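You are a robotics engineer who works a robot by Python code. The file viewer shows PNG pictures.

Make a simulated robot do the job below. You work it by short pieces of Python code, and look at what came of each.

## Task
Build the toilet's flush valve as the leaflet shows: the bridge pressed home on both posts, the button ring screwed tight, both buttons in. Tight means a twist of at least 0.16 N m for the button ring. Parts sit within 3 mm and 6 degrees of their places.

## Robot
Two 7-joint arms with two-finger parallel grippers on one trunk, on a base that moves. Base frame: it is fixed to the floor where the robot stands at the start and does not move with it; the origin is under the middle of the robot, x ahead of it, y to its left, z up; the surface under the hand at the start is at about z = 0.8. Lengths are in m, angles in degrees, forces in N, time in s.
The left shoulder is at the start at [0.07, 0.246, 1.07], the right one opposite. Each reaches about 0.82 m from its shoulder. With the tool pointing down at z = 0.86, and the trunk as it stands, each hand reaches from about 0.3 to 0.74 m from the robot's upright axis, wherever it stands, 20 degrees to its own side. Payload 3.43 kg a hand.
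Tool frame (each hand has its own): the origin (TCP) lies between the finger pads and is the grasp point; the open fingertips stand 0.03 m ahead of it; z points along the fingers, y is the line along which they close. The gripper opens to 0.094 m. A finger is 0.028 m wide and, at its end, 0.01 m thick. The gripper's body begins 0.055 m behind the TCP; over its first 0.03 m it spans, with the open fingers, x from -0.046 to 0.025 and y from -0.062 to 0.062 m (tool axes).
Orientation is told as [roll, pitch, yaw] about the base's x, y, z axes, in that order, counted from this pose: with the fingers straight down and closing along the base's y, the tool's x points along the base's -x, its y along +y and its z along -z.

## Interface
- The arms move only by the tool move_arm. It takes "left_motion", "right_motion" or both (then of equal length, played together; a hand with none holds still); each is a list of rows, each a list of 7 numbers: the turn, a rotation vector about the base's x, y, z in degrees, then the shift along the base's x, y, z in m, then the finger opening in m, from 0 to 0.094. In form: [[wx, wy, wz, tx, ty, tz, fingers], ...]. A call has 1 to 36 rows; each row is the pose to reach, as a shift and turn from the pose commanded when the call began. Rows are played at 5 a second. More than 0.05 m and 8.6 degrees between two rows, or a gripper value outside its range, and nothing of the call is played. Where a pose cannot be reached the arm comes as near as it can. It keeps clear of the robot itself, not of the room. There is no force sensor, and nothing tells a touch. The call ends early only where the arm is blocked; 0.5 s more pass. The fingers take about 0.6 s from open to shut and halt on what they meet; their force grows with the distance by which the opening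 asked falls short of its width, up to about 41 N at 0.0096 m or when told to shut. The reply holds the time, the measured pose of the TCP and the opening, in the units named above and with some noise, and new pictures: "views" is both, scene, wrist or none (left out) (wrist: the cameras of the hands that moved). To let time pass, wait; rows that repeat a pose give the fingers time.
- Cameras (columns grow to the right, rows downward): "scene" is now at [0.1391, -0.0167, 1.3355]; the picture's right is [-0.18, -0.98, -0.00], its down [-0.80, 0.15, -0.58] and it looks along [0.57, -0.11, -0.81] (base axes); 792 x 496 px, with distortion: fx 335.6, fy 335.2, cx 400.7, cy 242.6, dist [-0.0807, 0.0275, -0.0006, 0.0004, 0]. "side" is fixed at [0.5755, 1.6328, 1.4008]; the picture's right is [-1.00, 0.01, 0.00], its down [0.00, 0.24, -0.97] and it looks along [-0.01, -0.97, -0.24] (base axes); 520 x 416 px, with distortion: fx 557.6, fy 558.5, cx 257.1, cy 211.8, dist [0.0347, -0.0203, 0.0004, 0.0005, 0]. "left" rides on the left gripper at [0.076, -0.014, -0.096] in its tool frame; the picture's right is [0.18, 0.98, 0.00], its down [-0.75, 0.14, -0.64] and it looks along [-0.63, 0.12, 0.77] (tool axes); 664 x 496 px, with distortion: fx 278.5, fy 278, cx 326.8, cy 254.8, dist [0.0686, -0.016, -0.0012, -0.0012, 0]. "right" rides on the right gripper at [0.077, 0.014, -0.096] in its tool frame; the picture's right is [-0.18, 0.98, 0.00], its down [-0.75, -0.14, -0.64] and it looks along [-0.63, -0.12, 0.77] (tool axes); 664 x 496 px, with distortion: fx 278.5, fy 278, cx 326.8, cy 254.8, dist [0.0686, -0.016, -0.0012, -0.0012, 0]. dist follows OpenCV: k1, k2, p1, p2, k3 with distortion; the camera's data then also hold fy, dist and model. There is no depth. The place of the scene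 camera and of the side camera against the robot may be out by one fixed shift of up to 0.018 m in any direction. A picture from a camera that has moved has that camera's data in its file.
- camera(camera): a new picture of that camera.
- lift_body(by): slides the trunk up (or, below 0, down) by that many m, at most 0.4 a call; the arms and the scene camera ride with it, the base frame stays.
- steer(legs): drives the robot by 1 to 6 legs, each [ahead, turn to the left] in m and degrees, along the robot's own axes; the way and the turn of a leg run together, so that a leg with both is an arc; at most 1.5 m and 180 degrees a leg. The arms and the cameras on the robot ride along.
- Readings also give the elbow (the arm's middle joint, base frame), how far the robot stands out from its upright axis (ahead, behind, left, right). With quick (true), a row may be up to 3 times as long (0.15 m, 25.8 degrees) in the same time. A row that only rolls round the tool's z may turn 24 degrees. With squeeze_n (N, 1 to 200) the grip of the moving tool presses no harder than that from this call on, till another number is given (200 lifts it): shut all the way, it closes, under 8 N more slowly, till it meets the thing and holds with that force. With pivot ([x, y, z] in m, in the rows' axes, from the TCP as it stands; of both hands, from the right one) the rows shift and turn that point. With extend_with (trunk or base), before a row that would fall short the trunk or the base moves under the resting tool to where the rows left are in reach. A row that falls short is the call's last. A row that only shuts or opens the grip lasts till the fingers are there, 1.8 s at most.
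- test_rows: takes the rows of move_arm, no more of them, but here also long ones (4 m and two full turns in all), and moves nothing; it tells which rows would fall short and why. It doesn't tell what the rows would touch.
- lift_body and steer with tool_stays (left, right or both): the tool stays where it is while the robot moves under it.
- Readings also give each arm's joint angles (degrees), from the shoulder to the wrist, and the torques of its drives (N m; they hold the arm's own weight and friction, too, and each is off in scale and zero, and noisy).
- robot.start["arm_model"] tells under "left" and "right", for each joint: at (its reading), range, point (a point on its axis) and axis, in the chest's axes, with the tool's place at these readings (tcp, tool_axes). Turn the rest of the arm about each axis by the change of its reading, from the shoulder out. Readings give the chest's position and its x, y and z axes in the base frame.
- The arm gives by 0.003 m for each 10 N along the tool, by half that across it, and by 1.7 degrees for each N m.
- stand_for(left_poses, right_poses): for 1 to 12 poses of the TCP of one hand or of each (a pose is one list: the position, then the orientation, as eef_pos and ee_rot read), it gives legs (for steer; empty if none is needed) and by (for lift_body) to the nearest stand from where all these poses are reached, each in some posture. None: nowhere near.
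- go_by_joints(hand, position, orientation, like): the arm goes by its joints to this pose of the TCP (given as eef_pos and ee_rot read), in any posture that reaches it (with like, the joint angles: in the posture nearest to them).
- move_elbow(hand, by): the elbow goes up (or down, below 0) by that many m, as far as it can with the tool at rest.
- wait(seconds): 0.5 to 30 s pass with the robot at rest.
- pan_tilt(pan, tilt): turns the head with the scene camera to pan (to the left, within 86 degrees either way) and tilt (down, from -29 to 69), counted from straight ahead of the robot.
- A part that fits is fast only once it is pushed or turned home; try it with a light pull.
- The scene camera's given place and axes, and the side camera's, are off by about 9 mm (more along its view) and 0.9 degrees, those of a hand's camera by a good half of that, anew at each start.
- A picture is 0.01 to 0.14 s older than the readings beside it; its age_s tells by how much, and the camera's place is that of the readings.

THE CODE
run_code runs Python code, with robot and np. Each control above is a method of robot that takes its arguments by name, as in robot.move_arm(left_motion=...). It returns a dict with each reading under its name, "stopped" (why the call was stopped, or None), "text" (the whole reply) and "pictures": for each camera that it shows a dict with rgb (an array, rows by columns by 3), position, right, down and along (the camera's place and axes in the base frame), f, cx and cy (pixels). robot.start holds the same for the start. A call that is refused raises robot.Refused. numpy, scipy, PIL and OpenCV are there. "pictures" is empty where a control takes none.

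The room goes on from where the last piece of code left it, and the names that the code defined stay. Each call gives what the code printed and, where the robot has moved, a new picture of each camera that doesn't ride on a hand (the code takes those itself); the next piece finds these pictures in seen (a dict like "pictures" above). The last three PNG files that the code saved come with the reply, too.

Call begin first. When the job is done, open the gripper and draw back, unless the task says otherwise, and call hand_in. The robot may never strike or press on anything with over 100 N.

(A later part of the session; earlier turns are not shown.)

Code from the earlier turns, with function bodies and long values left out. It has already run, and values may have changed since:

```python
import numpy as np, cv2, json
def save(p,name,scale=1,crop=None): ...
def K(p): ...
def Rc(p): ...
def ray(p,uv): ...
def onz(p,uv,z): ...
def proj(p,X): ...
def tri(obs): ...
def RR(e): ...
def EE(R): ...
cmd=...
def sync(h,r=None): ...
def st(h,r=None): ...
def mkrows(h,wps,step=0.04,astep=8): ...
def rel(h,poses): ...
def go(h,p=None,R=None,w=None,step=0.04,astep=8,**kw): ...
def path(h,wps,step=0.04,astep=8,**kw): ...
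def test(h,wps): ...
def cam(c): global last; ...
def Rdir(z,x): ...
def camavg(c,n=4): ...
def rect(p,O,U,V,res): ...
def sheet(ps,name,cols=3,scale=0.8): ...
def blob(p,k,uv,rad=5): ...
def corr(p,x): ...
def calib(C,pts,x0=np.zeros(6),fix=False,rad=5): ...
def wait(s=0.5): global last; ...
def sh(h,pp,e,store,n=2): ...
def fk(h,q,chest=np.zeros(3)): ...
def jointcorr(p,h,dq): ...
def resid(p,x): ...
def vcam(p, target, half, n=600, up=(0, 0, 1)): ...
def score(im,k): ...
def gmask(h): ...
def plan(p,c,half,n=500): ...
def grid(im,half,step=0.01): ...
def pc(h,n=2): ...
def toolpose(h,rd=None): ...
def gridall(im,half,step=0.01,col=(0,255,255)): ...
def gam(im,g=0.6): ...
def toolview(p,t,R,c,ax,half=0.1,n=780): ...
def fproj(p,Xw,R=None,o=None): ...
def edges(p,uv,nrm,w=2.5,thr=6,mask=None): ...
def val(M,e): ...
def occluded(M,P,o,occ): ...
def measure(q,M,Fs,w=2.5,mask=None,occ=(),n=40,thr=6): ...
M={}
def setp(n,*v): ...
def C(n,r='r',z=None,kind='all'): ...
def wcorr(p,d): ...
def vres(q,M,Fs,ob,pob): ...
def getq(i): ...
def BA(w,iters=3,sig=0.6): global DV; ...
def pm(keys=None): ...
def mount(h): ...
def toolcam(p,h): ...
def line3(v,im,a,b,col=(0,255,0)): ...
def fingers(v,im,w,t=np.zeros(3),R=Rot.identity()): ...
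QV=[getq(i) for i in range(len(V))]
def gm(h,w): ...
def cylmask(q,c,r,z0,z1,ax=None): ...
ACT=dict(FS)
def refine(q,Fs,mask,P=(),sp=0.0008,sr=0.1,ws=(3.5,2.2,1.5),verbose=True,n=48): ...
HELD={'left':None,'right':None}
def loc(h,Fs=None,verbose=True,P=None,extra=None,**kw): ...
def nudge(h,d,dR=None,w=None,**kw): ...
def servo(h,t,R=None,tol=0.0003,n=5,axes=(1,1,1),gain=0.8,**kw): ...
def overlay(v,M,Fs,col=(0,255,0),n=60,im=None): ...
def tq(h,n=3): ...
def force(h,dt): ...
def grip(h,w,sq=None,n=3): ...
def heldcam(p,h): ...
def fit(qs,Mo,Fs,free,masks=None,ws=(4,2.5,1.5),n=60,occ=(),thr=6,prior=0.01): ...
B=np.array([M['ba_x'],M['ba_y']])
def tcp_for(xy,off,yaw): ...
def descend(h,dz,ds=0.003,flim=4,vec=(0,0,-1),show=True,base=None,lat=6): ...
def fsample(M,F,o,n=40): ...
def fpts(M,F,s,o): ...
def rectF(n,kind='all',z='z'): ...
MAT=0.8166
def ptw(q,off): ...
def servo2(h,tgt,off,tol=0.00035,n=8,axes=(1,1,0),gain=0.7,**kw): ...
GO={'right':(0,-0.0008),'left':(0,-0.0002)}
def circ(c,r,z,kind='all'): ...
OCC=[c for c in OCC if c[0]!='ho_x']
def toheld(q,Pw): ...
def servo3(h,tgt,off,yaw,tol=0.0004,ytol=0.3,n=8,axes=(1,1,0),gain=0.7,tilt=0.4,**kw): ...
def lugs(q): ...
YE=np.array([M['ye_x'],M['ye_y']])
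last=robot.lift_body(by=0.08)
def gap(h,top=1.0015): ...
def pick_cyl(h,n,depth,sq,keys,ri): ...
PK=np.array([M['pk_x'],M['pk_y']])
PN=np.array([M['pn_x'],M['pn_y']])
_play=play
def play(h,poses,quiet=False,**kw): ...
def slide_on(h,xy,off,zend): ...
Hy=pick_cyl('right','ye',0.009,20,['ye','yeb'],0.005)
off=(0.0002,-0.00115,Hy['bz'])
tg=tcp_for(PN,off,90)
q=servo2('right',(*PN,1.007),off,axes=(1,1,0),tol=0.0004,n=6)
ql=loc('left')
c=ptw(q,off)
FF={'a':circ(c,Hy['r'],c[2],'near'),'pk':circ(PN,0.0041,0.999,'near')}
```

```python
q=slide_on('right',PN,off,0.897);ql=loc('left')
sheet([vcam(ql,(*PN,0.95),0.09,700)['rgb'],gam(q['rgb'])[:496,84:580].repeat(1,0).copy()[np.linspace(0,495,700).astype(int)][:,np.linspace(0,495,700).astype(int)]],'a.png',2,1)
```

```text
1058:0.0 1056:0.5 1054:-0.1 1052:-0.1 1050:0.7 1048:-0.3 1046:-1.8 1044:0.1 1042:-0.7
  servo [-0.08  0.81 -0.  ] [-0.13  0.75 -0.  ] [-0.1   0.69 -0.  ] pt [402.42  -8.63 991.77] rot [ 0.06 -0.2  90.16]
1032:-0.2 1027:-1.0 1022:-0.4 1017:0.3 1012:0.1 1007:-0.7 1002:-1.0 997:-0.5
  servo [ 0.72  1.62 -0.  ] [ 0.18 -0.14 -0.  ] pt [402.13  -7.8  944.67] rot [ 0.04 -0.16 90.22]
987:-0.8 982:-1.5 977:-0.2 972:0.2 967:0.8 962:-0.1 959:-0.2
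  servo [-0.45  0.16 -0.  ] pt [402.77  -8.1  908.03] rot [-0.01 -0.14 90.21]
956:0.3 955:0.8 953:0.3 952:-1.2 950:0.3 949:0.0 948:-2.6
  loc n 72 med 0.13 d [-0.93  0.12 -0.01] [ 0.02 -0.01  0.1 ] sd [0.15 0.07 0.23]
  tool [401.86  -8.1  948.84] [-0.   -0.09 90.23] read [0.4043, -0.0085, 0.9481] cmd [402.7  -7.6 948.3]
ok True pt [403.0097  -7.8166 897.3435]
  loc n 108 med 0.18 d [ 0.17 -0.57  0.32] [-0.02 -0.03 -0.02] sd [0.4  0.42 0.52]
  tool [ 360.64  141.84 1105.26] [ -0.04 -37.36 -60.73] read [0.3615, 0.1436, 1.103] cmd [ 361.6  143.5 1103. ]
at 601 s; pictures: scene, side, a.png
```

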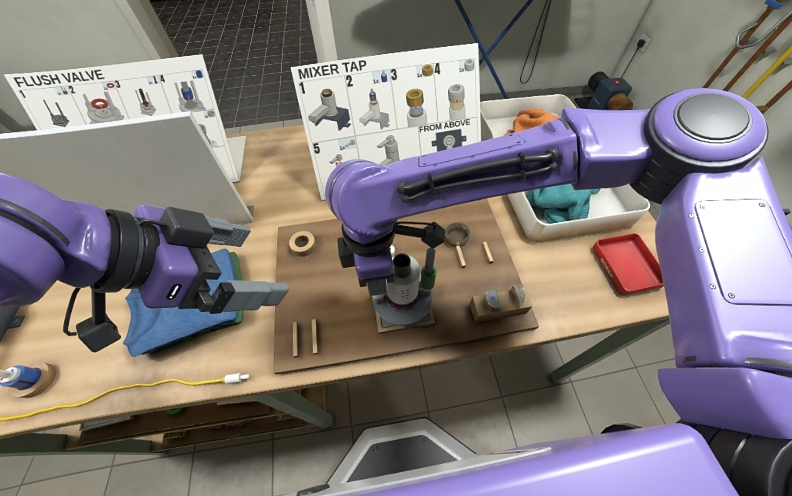

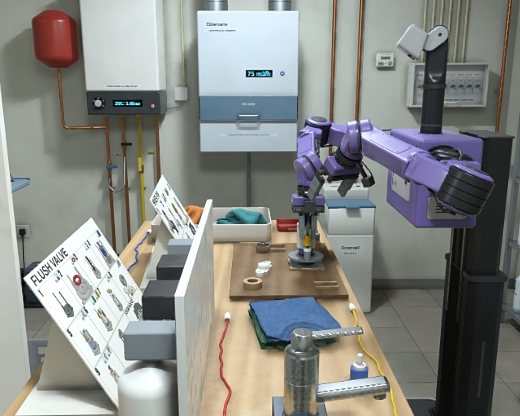

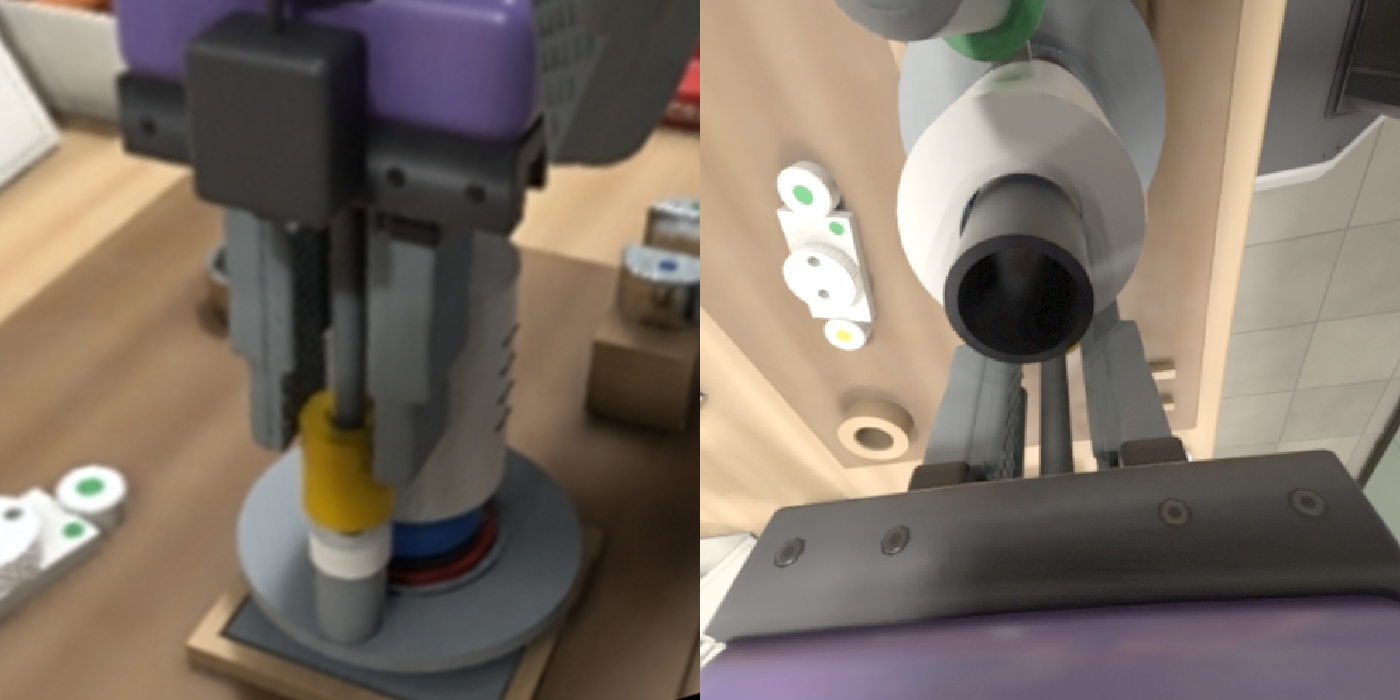

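```python
grip('right',0.036,None,4);HELD['right']=None;wait(0.5)
nudge('right',(0,0,0.04),step=0.004);nudge('right',(0,0,0.08),step=0.012);wait(0.5);ql=loc('left')
OCC.append(('pn_x','pn_y',0.877,0.921,0.015))
a=vcam(ql,(*B,0.92),0.08,520)['rgb']
BR=np.array([(M['pg_x']+M['py_x'])/2,(M['pg_y']+M['py_y'])/2]);ba=np.degrees(np.arctan2(M['py_y']-M['pg_y'],M['py_x']-M['pg_x']));print(BR,ba)
go('right',(0.55,-0.01,1.06),(0,0,ba),w=0.06,step=0.02);go('right',(*BR,0.96),step=0.012);go('right',(*BR,0.915),step=0.006);wait(0.5);b1=loc('right');print(gap('right'))
go('right',(BR[0]+0.02,BR[1]+0.02,0.915),(0,0,ba-45),step=0.006);wait(0.5);b2=loc('right');print(gap('right'))
sheet([a,vcam(b1,(*BR,0.83),0.06,520)['rgb'],vcam(b2,(*BR,0.83),0.06,520)['rgb']],'a.png',3,1)
d=np.array([np.cos(np.radians(ba)),np.sin(np.radians(ba)),0]);n_=np.array([d[1],-d[0],0])
def planr(v,c,u,n_,half,n=780): return gridall(rect(v,np.array(c)+half*u+half*n_,-2*half*u,-2*half*n_,2*half/(n+.01)),half)
sheet([planr(b1,(*BR,0.8274),d,n_,0.06),planr(b2,(*BR,0.8274),d,n_,0.06)],'b.png',2,1)
```

```text
width 0.0356
  loc n 132 med 0.19 d [ 0.64 -0.37  0.41] [-0.03  0.02 -0.04] sd [0.38 0.41 0.52]
  tool [ 361.04  142.   1105.42] [ -0.09 -37.35 -60.72] read [0.3616, 0.1435, 1.1031] cmd [ 361.6  143.5 1103. ]
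[ 0.5368 -0.0025] 73.71026678138809
right t 609.5 pos [0.5484, -0.0077, 1.0604] rot [0.2, -0.1, 73.6] w 0.0597 err mm [-1.6  2.3  0.4] stop None
right t 612.7 pos [0.538, -0.0012, 0.9607] rot [0.2, -0.1, 73.6] w 0.0597 err mm [1.2 1.3 0.7] stop None
right t 614.8 pos [0.539, -0.0029, 0.9148] rot [0.2, -0.1, 73.6] w 0.0597 err mm [ 2.2 -0.4 -0.2] stop None
  loc n 129 med 0.12 d [-0.91  0.14  0.19] [-0.06 -0.02  0.08] sd [0.27 0.25 0.23]
  tool [536.53  -1.61 915.36] [ 0.17 -0.15 73.6 ] read [0.5389, -0.0027, 0.9147] cmd [536.8  -2.5 915. ]
(np.float64(0.15), [0.358, -0.2781, 1.1848])
right t 617.2 pos [0.5582, 0.018, 0.915] rot [-0.2, -0.3, 28.7] w 0.0597 err mm [1.4 0.5 0. ] stop None
  loc n 21 med 0.08 d [ 0.87  0.43 -0.19] [-0.02 -0.04  0.01] sd [0.29 0.29 0.31]
  tool [557.26  17.76 915.61] [-0.15 -0.33 28.68] read [0.558, 0.0177, 0.915] cmd [556.8  17.5 915. ]
(np.float64(0.161), [0.3605, -0.2368, 1.2008])
at 618 s; pictures: scene, side, a.png, b.png
```

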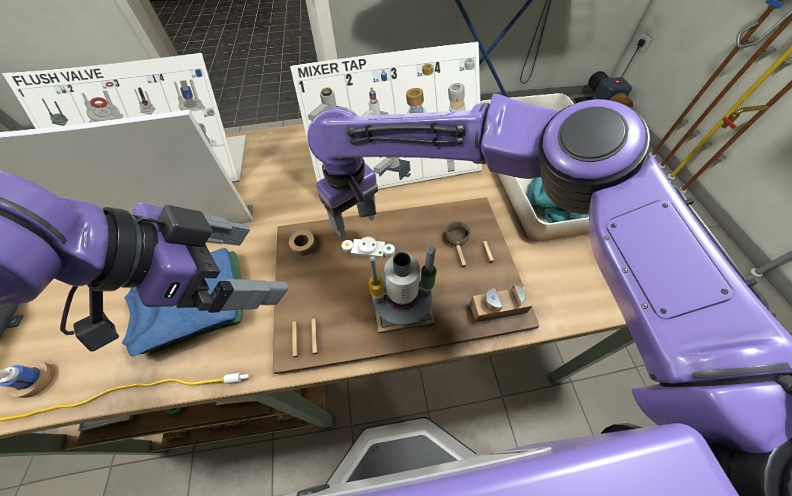

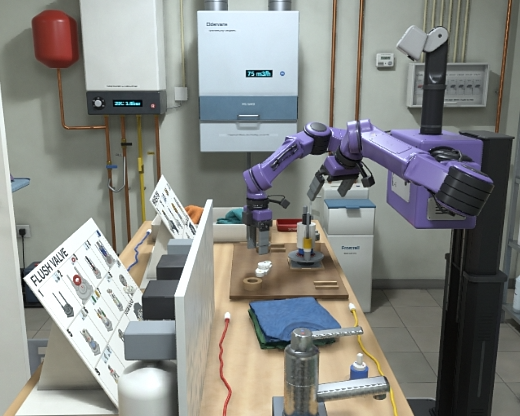

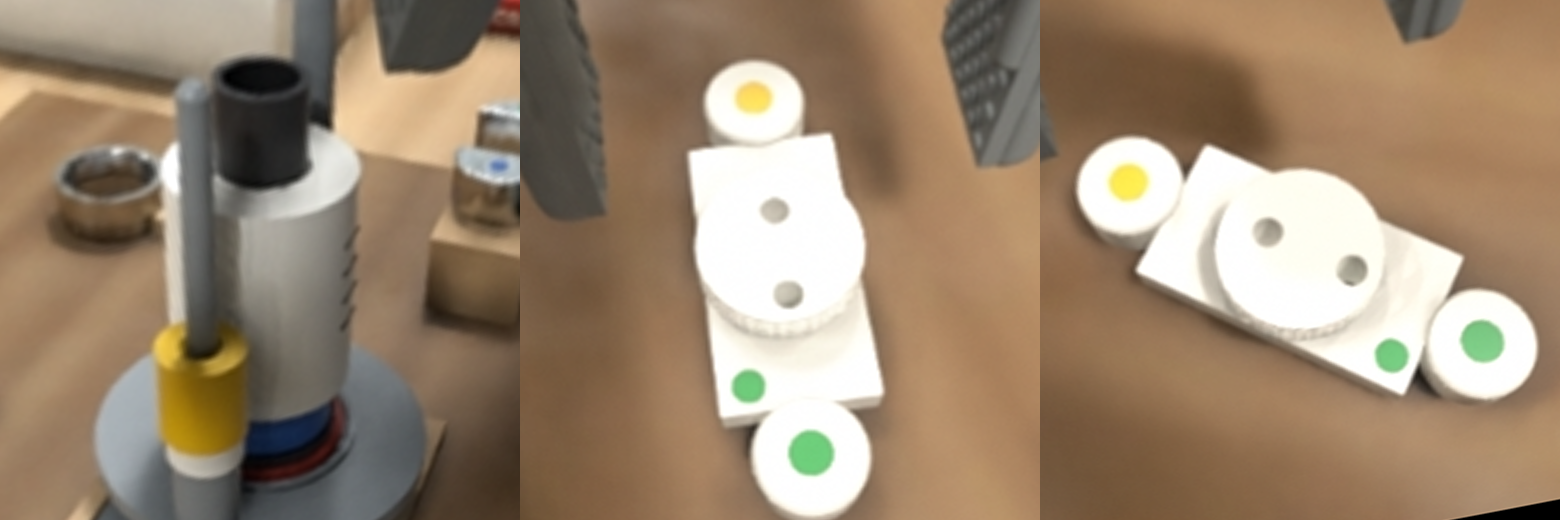

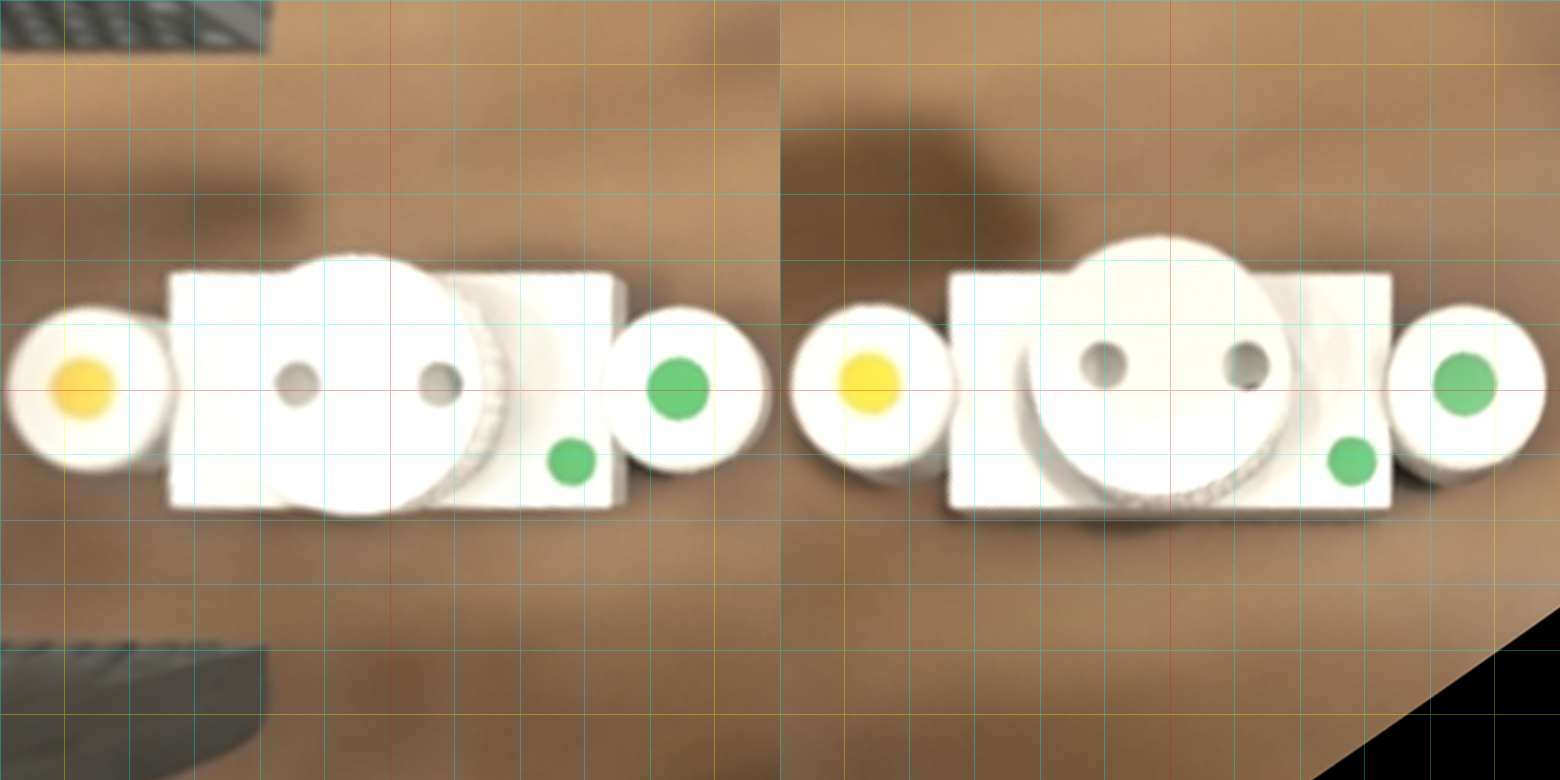

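```python
M.update(bo_x=BR[0],bo_y=BR[1],bo_z=0.8385,bo_r=0.0188,h1_r=0.0033)
h1=BR+d[:2]*0.008;h2=BR-d[:2]*0.013
M.update(h1_x=h1[0],h1_y=h1[1],h2_x=h2[0],h2_y=h2[1])
BF={'h1':('c','h1_x','h1_y','bo_z','h1_r','all'),'h2':('c','h2_x','h2_y','bo_z','h1_r','all')}
vs=[b1,b2]+[QV[i] for i in (2,6,7,12,23,25)]
fit(vs,M,BF,['h1_x','h1_y','h2_x','h2_y','bo_z','h1_r'],ws=(3,2,1.5))
fit([b1,b2],M,{'bo':C('bo',kind='far')},['bo_r'],ws=(3,2,1.5),thr=30)
for k in('h1','h2'):
    v=np.array([M[k+'_x'],M[k+'_y']])-BR;print(k,v@d[:2]*1e3,v@n_[:2]*1e3)
sheet([overlay(vcam(v,(*BR,0.835),0.035,600),M,{**BF,'bo':C('bo')},n=24) for v in (b1,b2)],'a.png',2,1)
go('right',(*BR,0.90),(0,0,ba),w=0.052,step=0.006);go('right',(*BR,0.865),step=0.004)
q=servo3('right',(*BR,0.826),(0,-0.0011,-0.03),ba,axes=(1,1,1),tol=0.0006,n=5)
save(gam(overlay(q,M,ACT)),'b.png',1.5)
```

```text
fit n 960 med 0.13 {'h1_x': '539.08(0.06)', 'h1_y': '5.17(0.06)', 'h2_x': '533.27(0.06)', 'h2_y': '-14.54(0.06)', 'bo_z': '839.35(0.12)', 'h1_r': '3.14(0.03)'}
  fit n 37 med 0.09 {'bo_r': '18.65(0.09)'}
h1 7.98627313533567 -0.0049416848330494775
h2 -12.570662677323153 -0.05651319057330529
right t 619.4 pos [0.5369, -0.0021, 0.9013] rot [-0.2, -0.2, 73.7] w 0.0518 err mm [0.1 0.4 1.3] stop None
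right t 621.8 pos [0.5366, -0.0018, 0.8627] rot [0.0, -0.2, 73.6] w 0.0518 err mm [-0.2  0.7 -2.3] stop None
  servo [ 0.87 -1.86 -8.06][-0.23  0.1   0.06] [-0.17  1.95 -3.24][-0.29  0.05  0.15] [-1.27 -0.13 -0.77][-0.27  0.13  0.06] [ 0.76  0.18 -0.67][-0.31  0.18  0.1 ] [ 0.65  0.01 -0.49][-0.29  0.18  0.12] [ 0.42 -0.39  0.78][-0.25  0.14  0.08] pt [536.43  -2.1  825.22] rot [-0.06 -0.28 73.63]
at 628 s; pictures: scene, side, a.png, b.png
```

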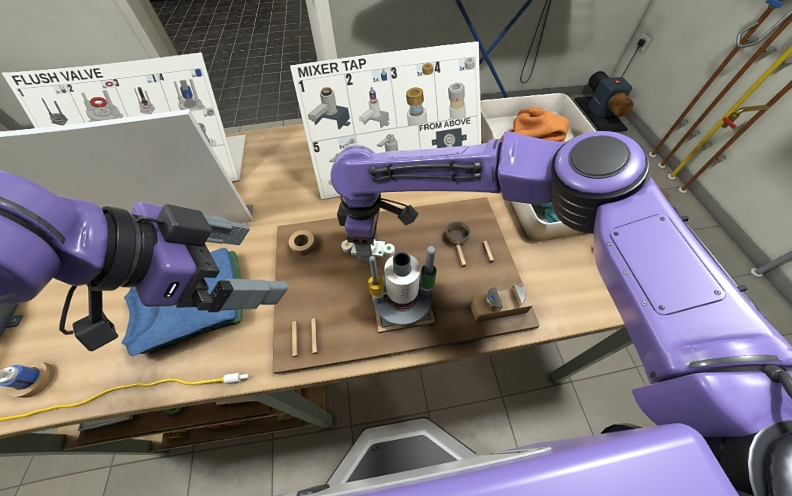

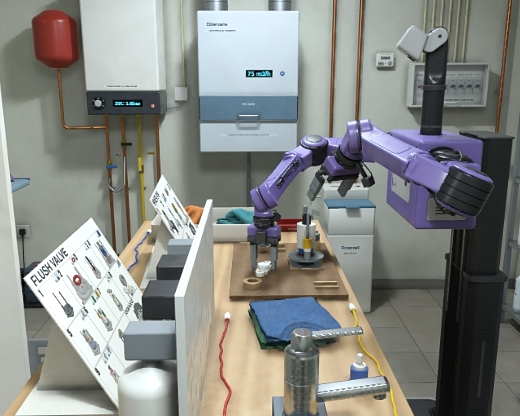

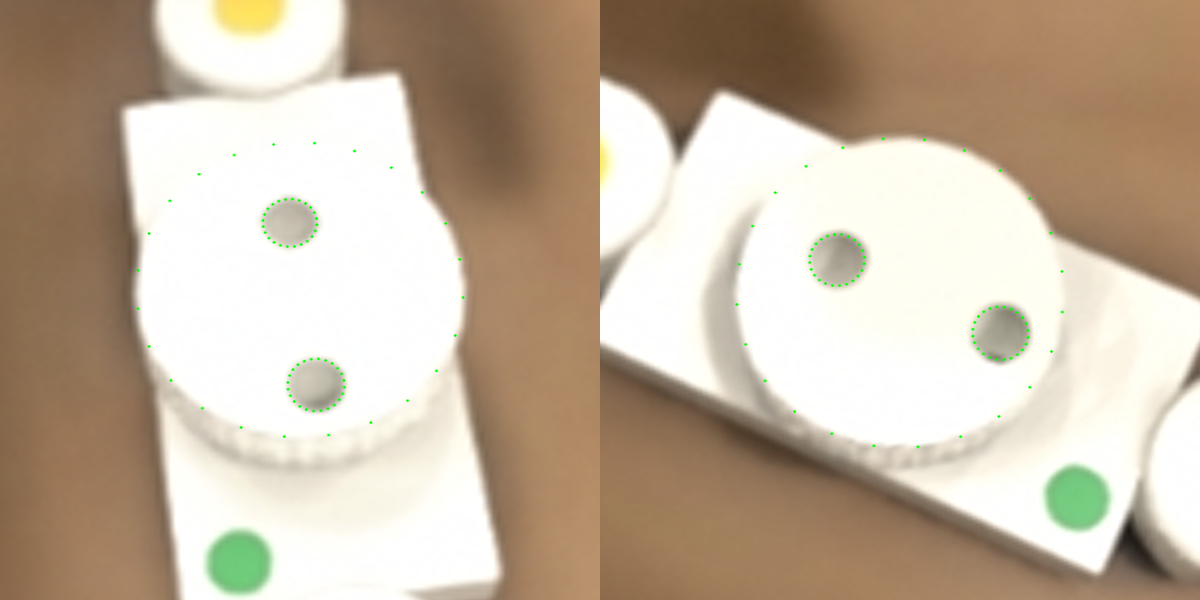

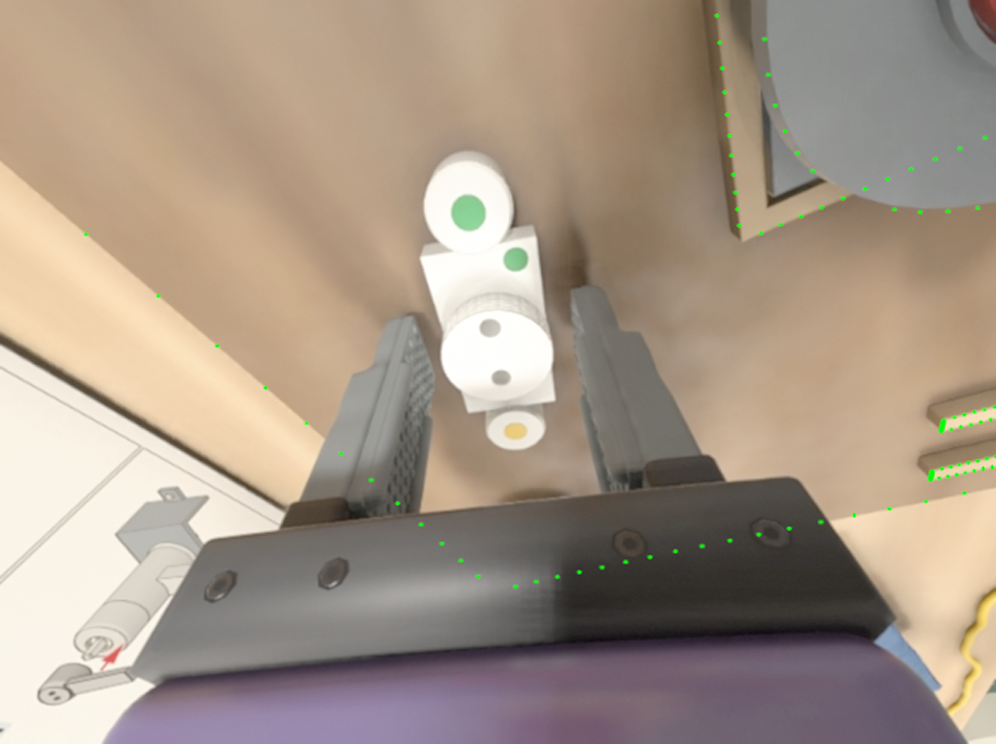

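```python
nudge('right',(0,0,-0.005),step=0.002);wait(0.5)
M.update(pg_r=0.0046,py_r=0.0046,pg2_r=0.0037)
ACT.update(dg=C('pg'),dy=C('py'),dg2=C('pg2'),**BF);ACTP=['bb','bg']
q=loc('right');zt=q['t'][2];qpre=q
for k in('dg','dy','dg2','h1','h2'): ACT.pop(k)
grip('right',0.0,200,6)
nudge('right',(0,0,0.015),step=0.004);nudge('right',(0,0,0.05),step=0.012);wait(0.5);p=pc('right');print(last['right_width'])
Hb={}
for k,z in [('pg',M['pg_z']),('py',M['py_z']),('pg2',M['pg2_z']),('h1',M['bo_z']),('h2',M['bo_z'])]:
    c=toheld(qpre,(M[k+'_x'],M[k+'_y'],z));Hb.update({k+'_x':c[0],k+'_y':c[1],k+'_z':c[2],k+'_r':M.get(k+'_r',M['h1_r'])});print(k,c*1e3)
HB={k:C(k) for k in('pg','py','pg2','h1','h2')}
hq=heldcam(p,'right');fit(hq,Hb,HB,[k+'_'+a for k in HB for a in 'xy'],gm('right',last['right_width']))
save(overlay(vcam(hq,(-0.005,0,-0.02),0.055,800),Hb,HB,n=20),'a.png')
```

```text
loc n 293 med 0.28 d [-0.91  0.58 -0.15] [-0.04 -0.    0.12] sd [0.14 0.11 0.14]
  tool [535.9   -1.55 850.82] [ 0.   -0.27 73.64] read [0.5388, -0.0016, 0.8514] cmd [537.4  -2.4 850.7]
width 0.0351
0.0351
pg [-45.8318  -1.2337 -20.2857]
py [ 44.3652  -1.1259 -20.5695]
pg2 [-28.8395   9.8022 -23.2732]
h1 [  7.2944  -1.165  -11.4966]
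h2 [-13.2624  -1.138  -11.4015]
  fit n 300 med 0.33 {'pg_x': '-45.75(0.12)', 'pg_y': '-0.93(0.11)', 'py_x': '43.86(0.21)', 'py_y': '-1.00(0.23)', 'pg2_x': '-28.77(0.16)', 'pg2_y': '9.88(0.17)', 'h1_x': '7.37(0.14)', 'h1_y': '-1.07(0.22)', 'h2_x': '-13.25(0.16)', 'h2_y': '-1.19(0.18)'}
at 635 s; pictures: scene, side, a.png
```

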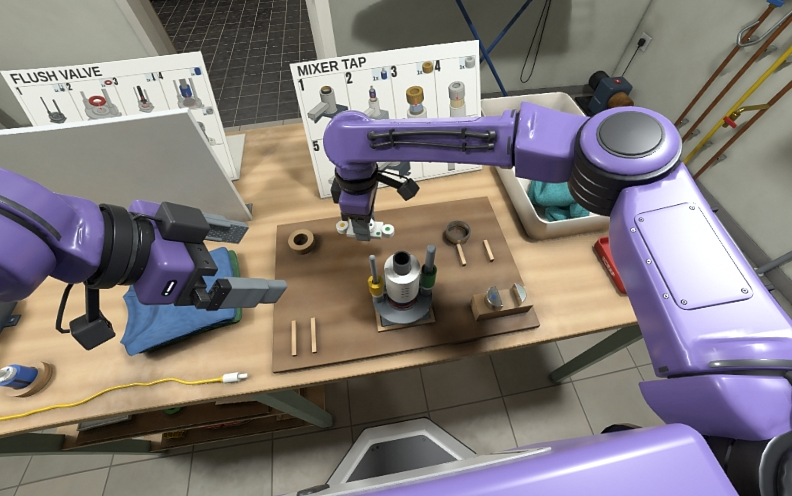

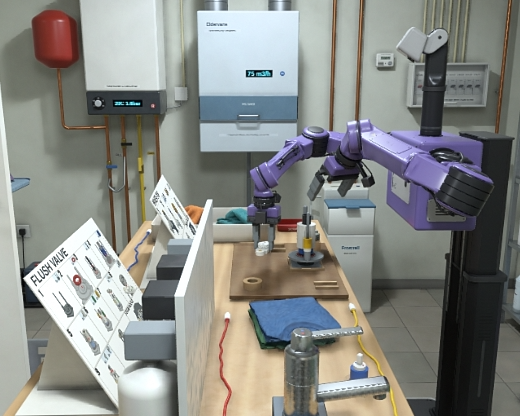

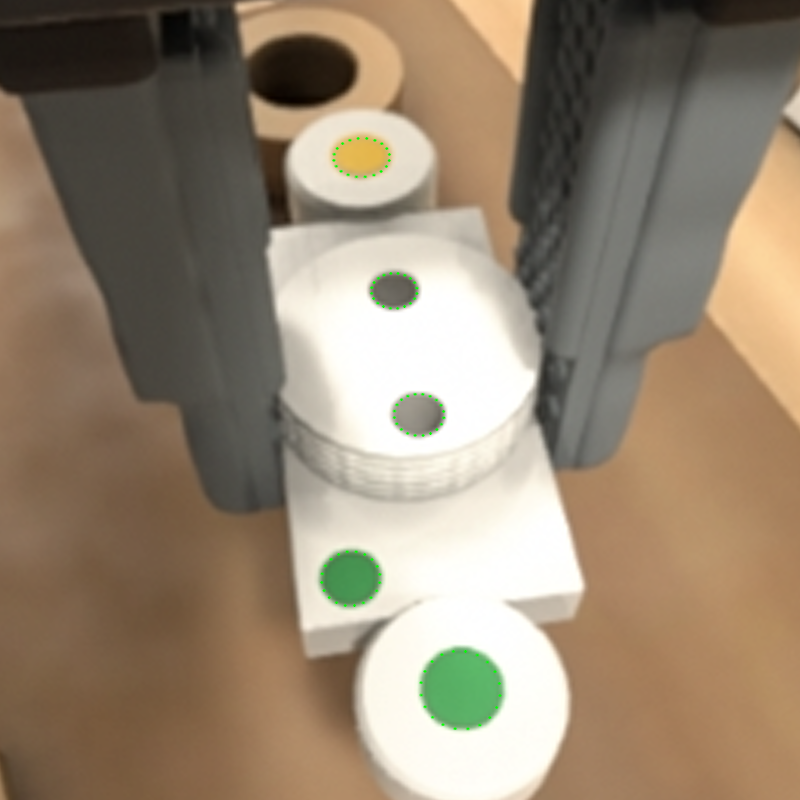

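```python
zb=MAT-zt;off=(-0.00075,-0.001,zb);YW=90.05
m=cylmask(hq,(-0.0007,-0.001),0.0195,zb,Hb['h1_z']+0.001)
for xx in np.linspace(-0.046,0.045,9): m|=cylmask(hq,(xx,-0.001),0.0135 if abs(xx)>0.04 else 0.023,zb,Hb['pg_z']+0.001)
HELD['right']=m
def reach(h,pp,e):
    t=robot.test_rows(**{h+'_motion':rel(h,mkrows(h,[(pp,e)]))})['text'];print(pp,e,t[:140]);return 'every row' in t
for pp,e in [((0.40,0.12,1.03),(0,-50,-70)),((0.46,0.12,1.03),(0,-50,-95)),((0.50,0.10,1.03),(0,-50,-115)),((0.38,0.09,1.05),(0,-45,-60)),((0.37,0.08,1.06),(0,-40,-55))]: reach('left',pp,e)
print(last['left_joint angles'])
```

```text
(0.4, 0.12, 1.03) (0, -50, -70) every row is in reach
(0.46, 0.12, 1.03) (0, -50, -95) every row is in reach
(0.5, 0.1, 1.03) (0, -50, -115) every row is in reach
(0.38, 0.09, 1.05) (0, -45, -60) left hand would fall short: row 1, 2 (row 1: joint 4 at its end (1 is at the shoulder); short by 0.019 m and 2.0 degrees; the last pose is i
(0.37, 0.08, 1.06) (0, -40, -55) left hand would fall short: row 1, 2 (row 1: joint 4 at its end (1 is at the shoulder); short by 0.019 m and 2.0 degrees; the last pose is i
[98.3, 80.2, 105.4, 143.3, -51.3, -77.2, 26.8]
at 635 s; pictures: scene, side
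```

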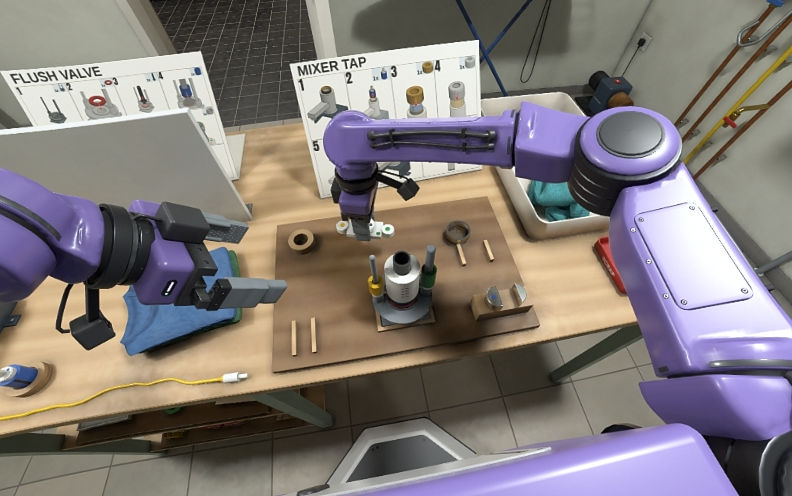

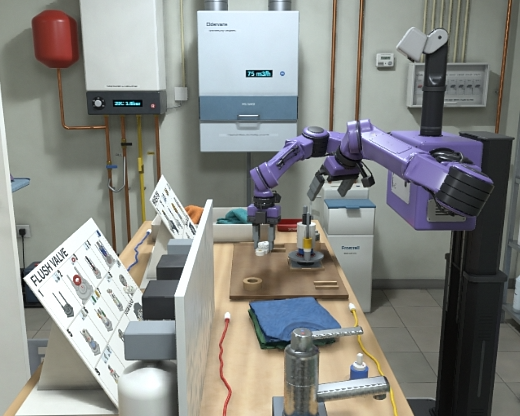

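```python
tg=tcp_for(B,off,YW)
go('right',(0.53,-0.02,1.075),(0,0,85),step=0.02);go('right',(*tg,1.075),(0,0,YW),step=0.012)
go('left',(0.47,0.12,1.04),(0,-52,-103),step=0.015)
go('right',(*tg,1.047),step=0.004)
q=servo3('right',(*B,1.007),off,YW,axes=(1,1,1),tol=0.0005,n=7);ql=loc('left')
def caps(q): return ptw(q,np.array(off)+(0.045,0,0)),ptw(q,np.array(off)-(0.045,0,0))
s,b=caps(q);print(s*1e3,b*1e3)
FF={'s':circ(s,0.012,s[2],'near'),'b':circ(b,0.012,b[2],'near'),'pk':circ(PK,0.0066,0.999,'near'),'pn':circ(PN,0.0041,0.999,'near')}
sheet([overlay(vcam(ql,(*B,1.005),0.04,700),M,FF,n=30),overlay(vcam(q,(*PK,1.005),0.04,700),M,FF,n=30)],'a.png',2,1)
```

```text
right t 637.1 pos [0.5308, -0.0187, 1.0759] rot [0.1, 0.1, 85.0] w 0.0351 err mm [0.8 1.3 0.9] stop None
right t 640.0 pos [0.4034, -0.0517, 1.0759] rot [0.0, 0.1, 90.1] w 0.0351 err mm [2.  0.5 0.9] stop None
left t 642.5 pos [0.4678, 0.1227, 1.0429] rot [0.1, -52.0, -103.5] w 0.0935 err mm [-2.2  2.7  2.9] stop None
right t 644.3 pos [0.4025, -0.0506, 1.0478] rot [0.0, 0.1, 90.1] w 0.0351 err mm [1.1 1.6 0.8] stop None
  servo [ 0.68 -0.71 -6.74][ 0.06 -0.06  0.11] [ 0.72  0.29 -2.33][-0.04 -0.04  0.13] [ 0.64  0.   -0.79][0.02 0.   0.1 ] [-0.1  -0.07 -0.04][ 0.02 -0.11  0.19] pt [ 402.53  -52.85 1007.04] rot [ 0.11  0.02 89.86]
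  loc n 229 med 0.20 d [-0.3  -0.34  0.1 ] [ 0.02 -0.06  0.01] sd [0.34 0.39 0.46]
  tool [ 468.77  120.98 1044.3 ] [   0.11  -52.02 -103.38] read [0.4681, 0.1227, 1.0429] cmd [ 470.  120. 1040.]
[ 402.6402   -7.8516 1007.0254] [ 402.424   -97.8513 1007.053 ]
at 648 s; pictures: scene, side, a.png
```

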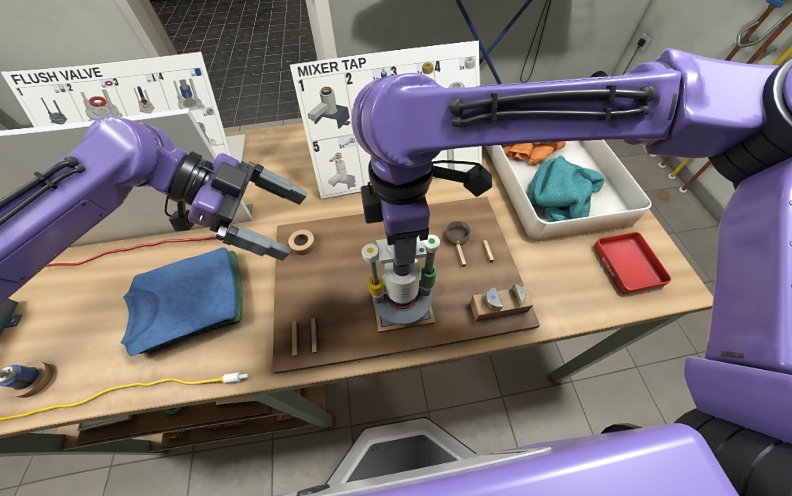

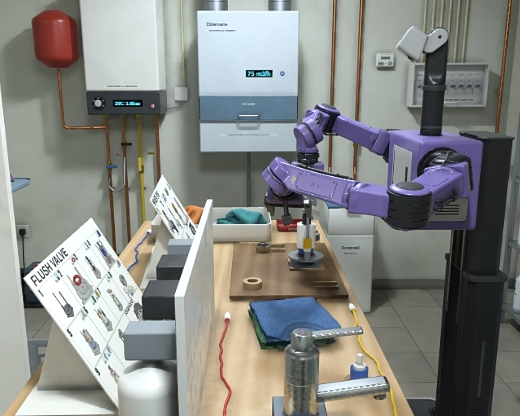

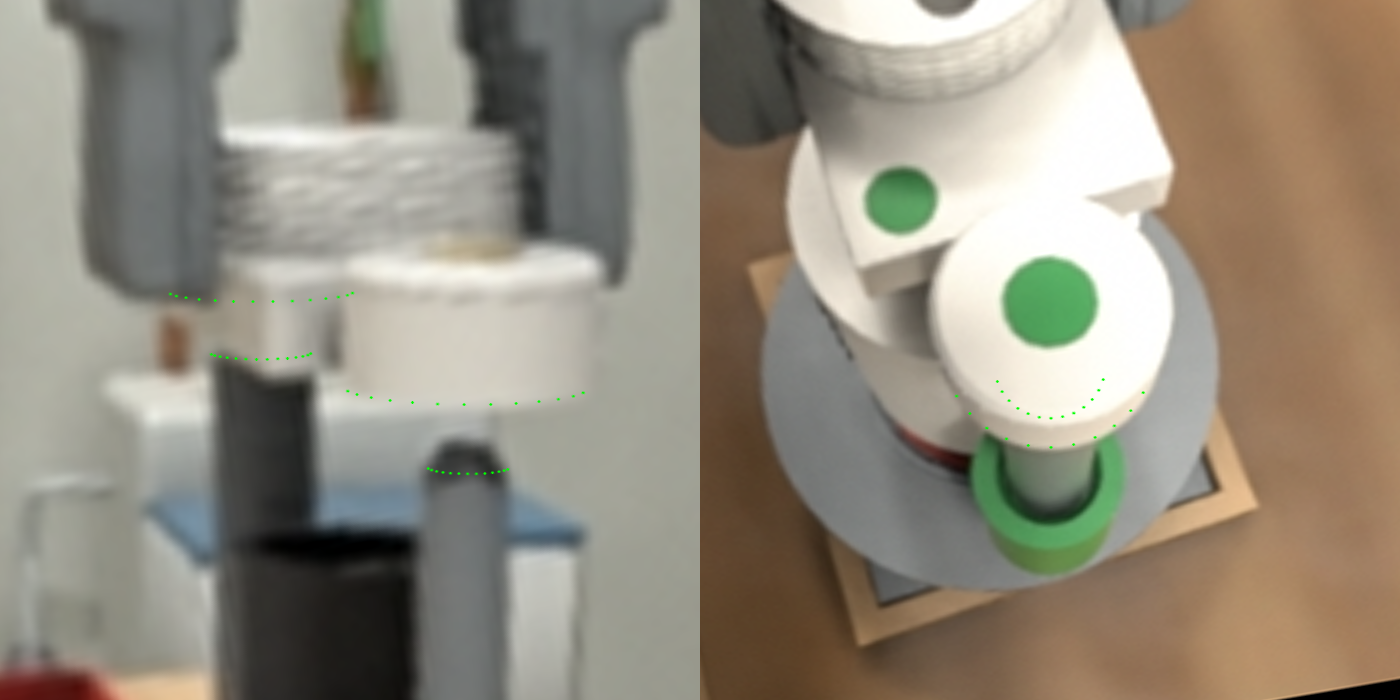

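```python
def press(h,off,dz,ds,fmax,ref,Fs=None):
    for i in range(int(round(dz/ds))):
        nudge(h,(0,0,-ds),step=0.002);t=(np.array(last[h+'_joint torques'])+tq(h,1))/2;F=force(h,t-ref);q=loc(h,verbose=False,Fs=Fs)
        print('cmd %.1f pt'%(cmd[h]['p'][2]*1e3),np.round(ptw(q,off)*1e3,2),'F',np.round(F,1),'rot',np.round(EE(q['R']),2))
        if F[2]>fmax or np.hypot(*F[:2])>15: break
    return q
ok=descend('right',0.004,ds=0.001,flim=3);ref=descend.ref
q=press('right',off,0.022,0.001,18,ref)
hq=heldcam(q,'right');fit(hq,dict(Hb),HB,[k+'_'+a for k in ('pg','py') for a in 'yz'],gm('right',last['right_width']));ql=loc('left')
sheet([vcam(ql,(*B,1.0),0.04,700)['rgb'],vcam(q,(*PK,1.0),0.04,700)['rgb']],'a.png',2,1)
```

```text
1038:1.0 1037:0.5 1036:-0.8
cmd 1035.1 pt [ 403.01  -53.4  1000.75] F [ 0.  -0.  -0.3] rot [ 0.01  0.01 89.89]
cmd 1034.1 pt [402.27 -52.82 999.62] F [ 0.3  0.1 -1.1] rot [-0.04  0.1  89.9 ]
cmd 1033.1 pt [402.65 -53.87 998.75] F [ 0.2  0.2 -0.4] rot [ 0.07  0.05 89.96]
cmd 1032.1 pt [401.62 -53.59 997.19] F [ 0.2 -0.1 -0.6] rot [ 0.02  0.07 89.88]
cmd 1031.1 pt [402.79 -54.03 996.77] F [-0.1  0.1  0. ] rot [ 0.   -0.07 89.98]
cmd 1030.1 pt [403.01 -53.96 996.51] F [ 0.1  0.2 -0.5] rot [ 0.01 -0.07 89.98]
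cmd 1029.1 pt [403.17 -53.42 994.9 ] F [-0.5 -0.3  0.5] rot [ 0.12  0.11 89.95]
cmd 1028.1 pt [403.13 -53.36 995.02] F [-0.3  0.2 -1.2] rot [ 0.1   0.09 89.96]
cmd 1027.1 pt [402.96 -53.15 993.95] F [ 0.5  0.5 -1.1] rot [ 0.    0.02 89.93]
cmd 1026.1 pt [402.12 -52.93 992.68] F [ 0.  -0.5 -0. ] rot [-0.    0.06 89.91]
cmd 1025.1 pt [402.3  -52.85 992.36] F [ 0.1 -0.1 -0.4] rot [-0.01  0.05 89.91]
cmd 1024.1 pt [402.52 -53.04 991.21] F [1.  0.5 2.7] rot [-0.05 -0.14 89.94]
cmd 1023.1 pt [402.33 -53.13 991.17] F [ 2.2 -0.1  5.3] rot [-0.11 -0.17 89.91]
cmd 1022.1 pt [402.47 -53.28 991.12] F [1.4 0.  8.1] rot [-0.06 -0.22 89.91]
cmd 1021.1 pt [402.48 -53.29 991.12] F [ 0.6 -0.4 11.2] rot [-0.07 -0.23 89.91]
cmd 1020.1 pt [402.45 -53.17 991.14] F [ 0.  -2.1 16.7] rot [-0.08 -0.18 89.91]
cmd 1019.1 pt [402.4  -53.21 991.11] F [ 3.1 -0.3 16.7] rot [-0.11 -0.22 89.92]
cmd 1018.1 pt [402.4  -53.2  991.09] F [ 3.2 -0.9 22.2] rot [-0.12 -0.23 89.93]
  fit n 300 med 0.37 {'pg_y': '-1.05(0.14)', 'pg_z': '-19.19(0.24)', 'py_y': '-0.94(0.27)', 'py_z': '-19.54(0.16)'}
  loc n 220 med 0.13 d [-1.2   0.14  0.87] [-0.05 -0.01 -0.01] sd [0.35 0.37 0.45]
  tool [ 467.19  120.04 1044.85] [   0.28  -51.91 -103.45] read [0.4672, 0.1212, 1.0436] cmd [ 470.  120. 1040.]
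at 669 s; pictures: scene, side, a.png
```

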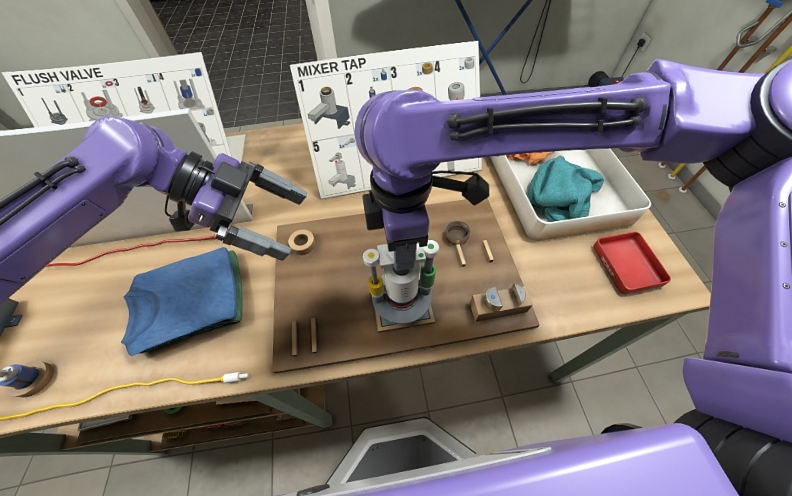

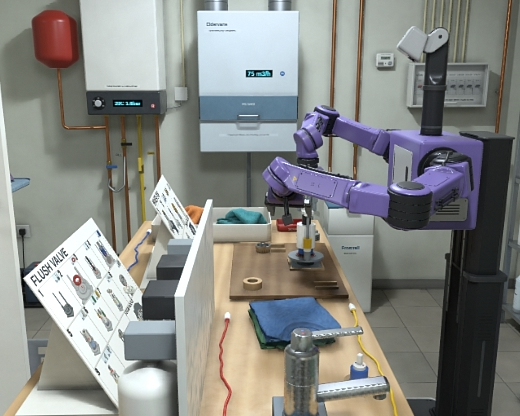

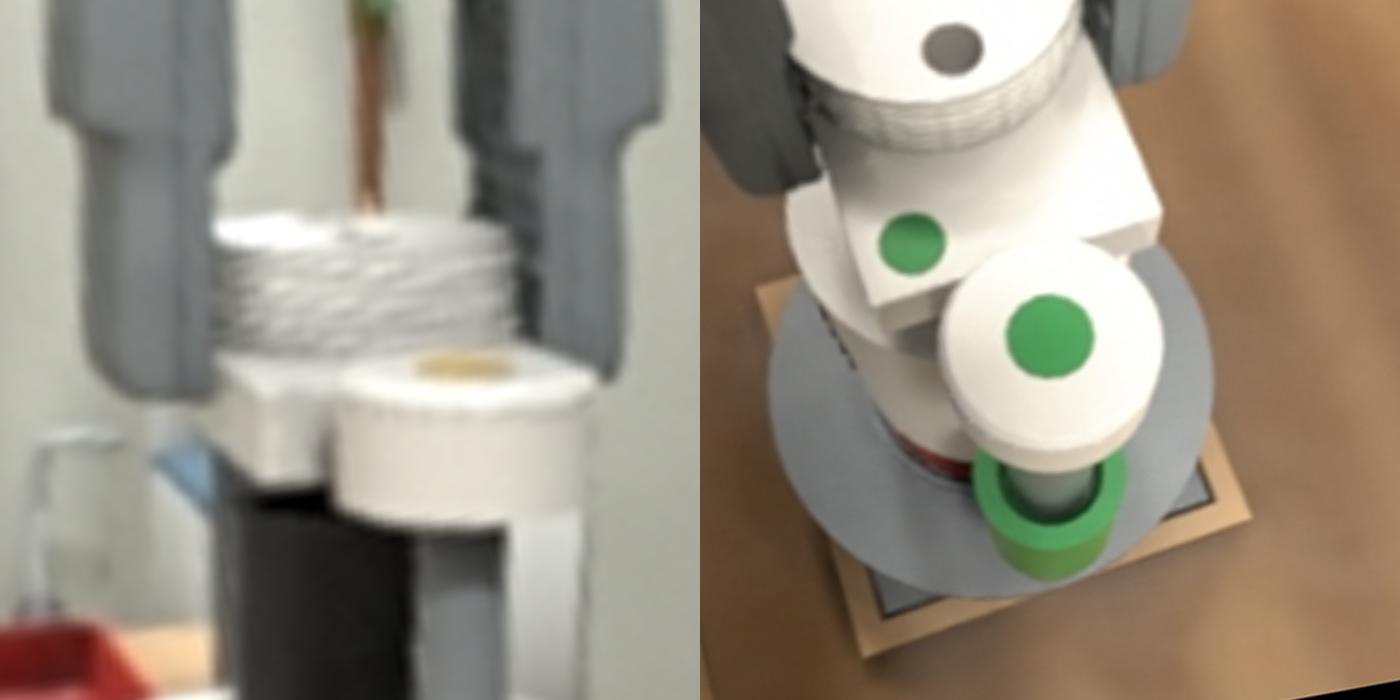

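```python
def dots_world(q):
    hq=heldcam(q,'right');H2=fit(hq,dict(Hb),{k:HB[k] for k in('pg','py')},[k+'_'+a for k in ('pg','py') for a in 'yz'],gm('right',last['right_width']))
    return [np.round(ptw(q,(H2[k+'_x'],H2[k+'_y'],H2[k+'_z']))*1e3,2) for k in('pg','py')]
print(dots_world(q))
for dz in (0.004,0.002,0.001,0.001,0.001,0.001):
    nudge('right',(0,0,dz),step=0.002);t=tq('right',2);F=force('right',t-ref);q=loc('right',verbose=False)
    print('cmd %.1f pt'%(cmd['right']['p'][2]*1e3),np.round(ptw(q,off)*1e3,2),'F',np.round(F,1),dots_world(q))
    if F[2]<-6: break
ql=loc('left');sheet([vcam(ql,(*B,0.92),0.11,700)['rgb'],vcam(q,(*PK,1.0),0.04,700)['rgb']],'a.png',2,1)
```

```text
fit n 120 med 0.56 {'pg_y': '-1.05(0.14)', 'pg_z': '-19.19(0.24)', 'py_y': '-0.94(0.27)', 'py_z': '-19.54(0.16)'}
[array([ 402.36,  -98.26, 1005.94]), array([ 402.36,   -8.65, 1005.95])]
  fit n 120 med 0.53 {'pg_y': '-1.04(0.14)', 'pg_z': '-19.16(0.24)', 'py_y': '-0.96(0.28)', 'py_z': '-19.52(0.17)'}
cmd 1022.1 pt [402.18 -52.29 991.28] F [ 2.3 -1.   8.3] [array([ 402.1 ,  -97.27, 1006.39]), array([ 402.19,   -7.66, 1005.92])]
  fit n 120 med 0.55 {'pg_y': '-1.04(0.14)', 'pg_z': '-19.14(0.24)', 'py_y': '-0.85(0.27)', 'py_z': '-19.48(0.16)'}
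cmd 1024.1 pt [402.04 -52.24 991.06] F [2.  0.1 2.3] [array([ 401.94,  -97.24, 1006.13]), array([ 401.96,   -7.63, 1005.79])]
  fit n 120 med 0.56 {'pg_y': '-1.01(0.13)', 'pg_z': '-19.25(0.24)', 'py_y': '-0.90(0.25)', 'py_z': '-19.57(0.16)'}
cmd 1025.1 pt [402.56 -53.05 991.44] F [ 0.6  1.3 -0.1] [array([ 402.51,  -98.11, 1006.24]), array([ 402.56,   -8.5 , 1006.24])]
  fit n 120 med 0.51 {'pg_y': '-0.99(0.13)', 'pg_z': '-19.31(0.24)', 'py_y': '-0.87(0.24)', 'py_z': '-19.69(0.17)'}
cmd 1026.1 pt [402.75 -52.88 991.59] F [ 0.1  0.5 -3. ] [array([ 402.73,  -97.91, 1006.42]), array([ 402.69,   -8.3 , 1006.19])]
  fit n 120 med 0.54 {'pg_y': '-1.00(0.13)', 'pg_z': '-19.24(0.24)', 'py_y': '-0.91(0.28)', 'py_z': '-19.57(0.17)'}
cmd 1027.1 pt [402.71 -52.87 991.56] F [ 0.   0.7 -3.5] [array([ 402.69,  -97.9 , 1006.47]), array([ 402.69,   -8.29, 1006.28])]
  fit n 120 med 0.51 {'pg_y': '-1.00(0.13)', 'pg_z': '-19.31(0.24)', 'py_y': '-1.07(0.26)', 'py_z': '-19.58(0.18)'}
cmd 1028.1 pt [402.93 -53.31 993.33] F [ 0.2  0.4 -4.7] [array([ 402.87,  -98.32, 1008.22]), array([ 403.11,   -8.71, 1007.99])]
  loc n 224 med 0.22 d [-0.35  0.85 -0.17] [-0.07 -0.03 -0.08] sd [0.38 0.49 0.5 ]
  tool [ 468.77  121.57 1043.65] [   0.26  -52.07 -103.52] read [0.4689, 0.1211, 1.0433] cmd [ 470.  120. 1040.]
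at 678 s; pictures: scene, side, a.png
```

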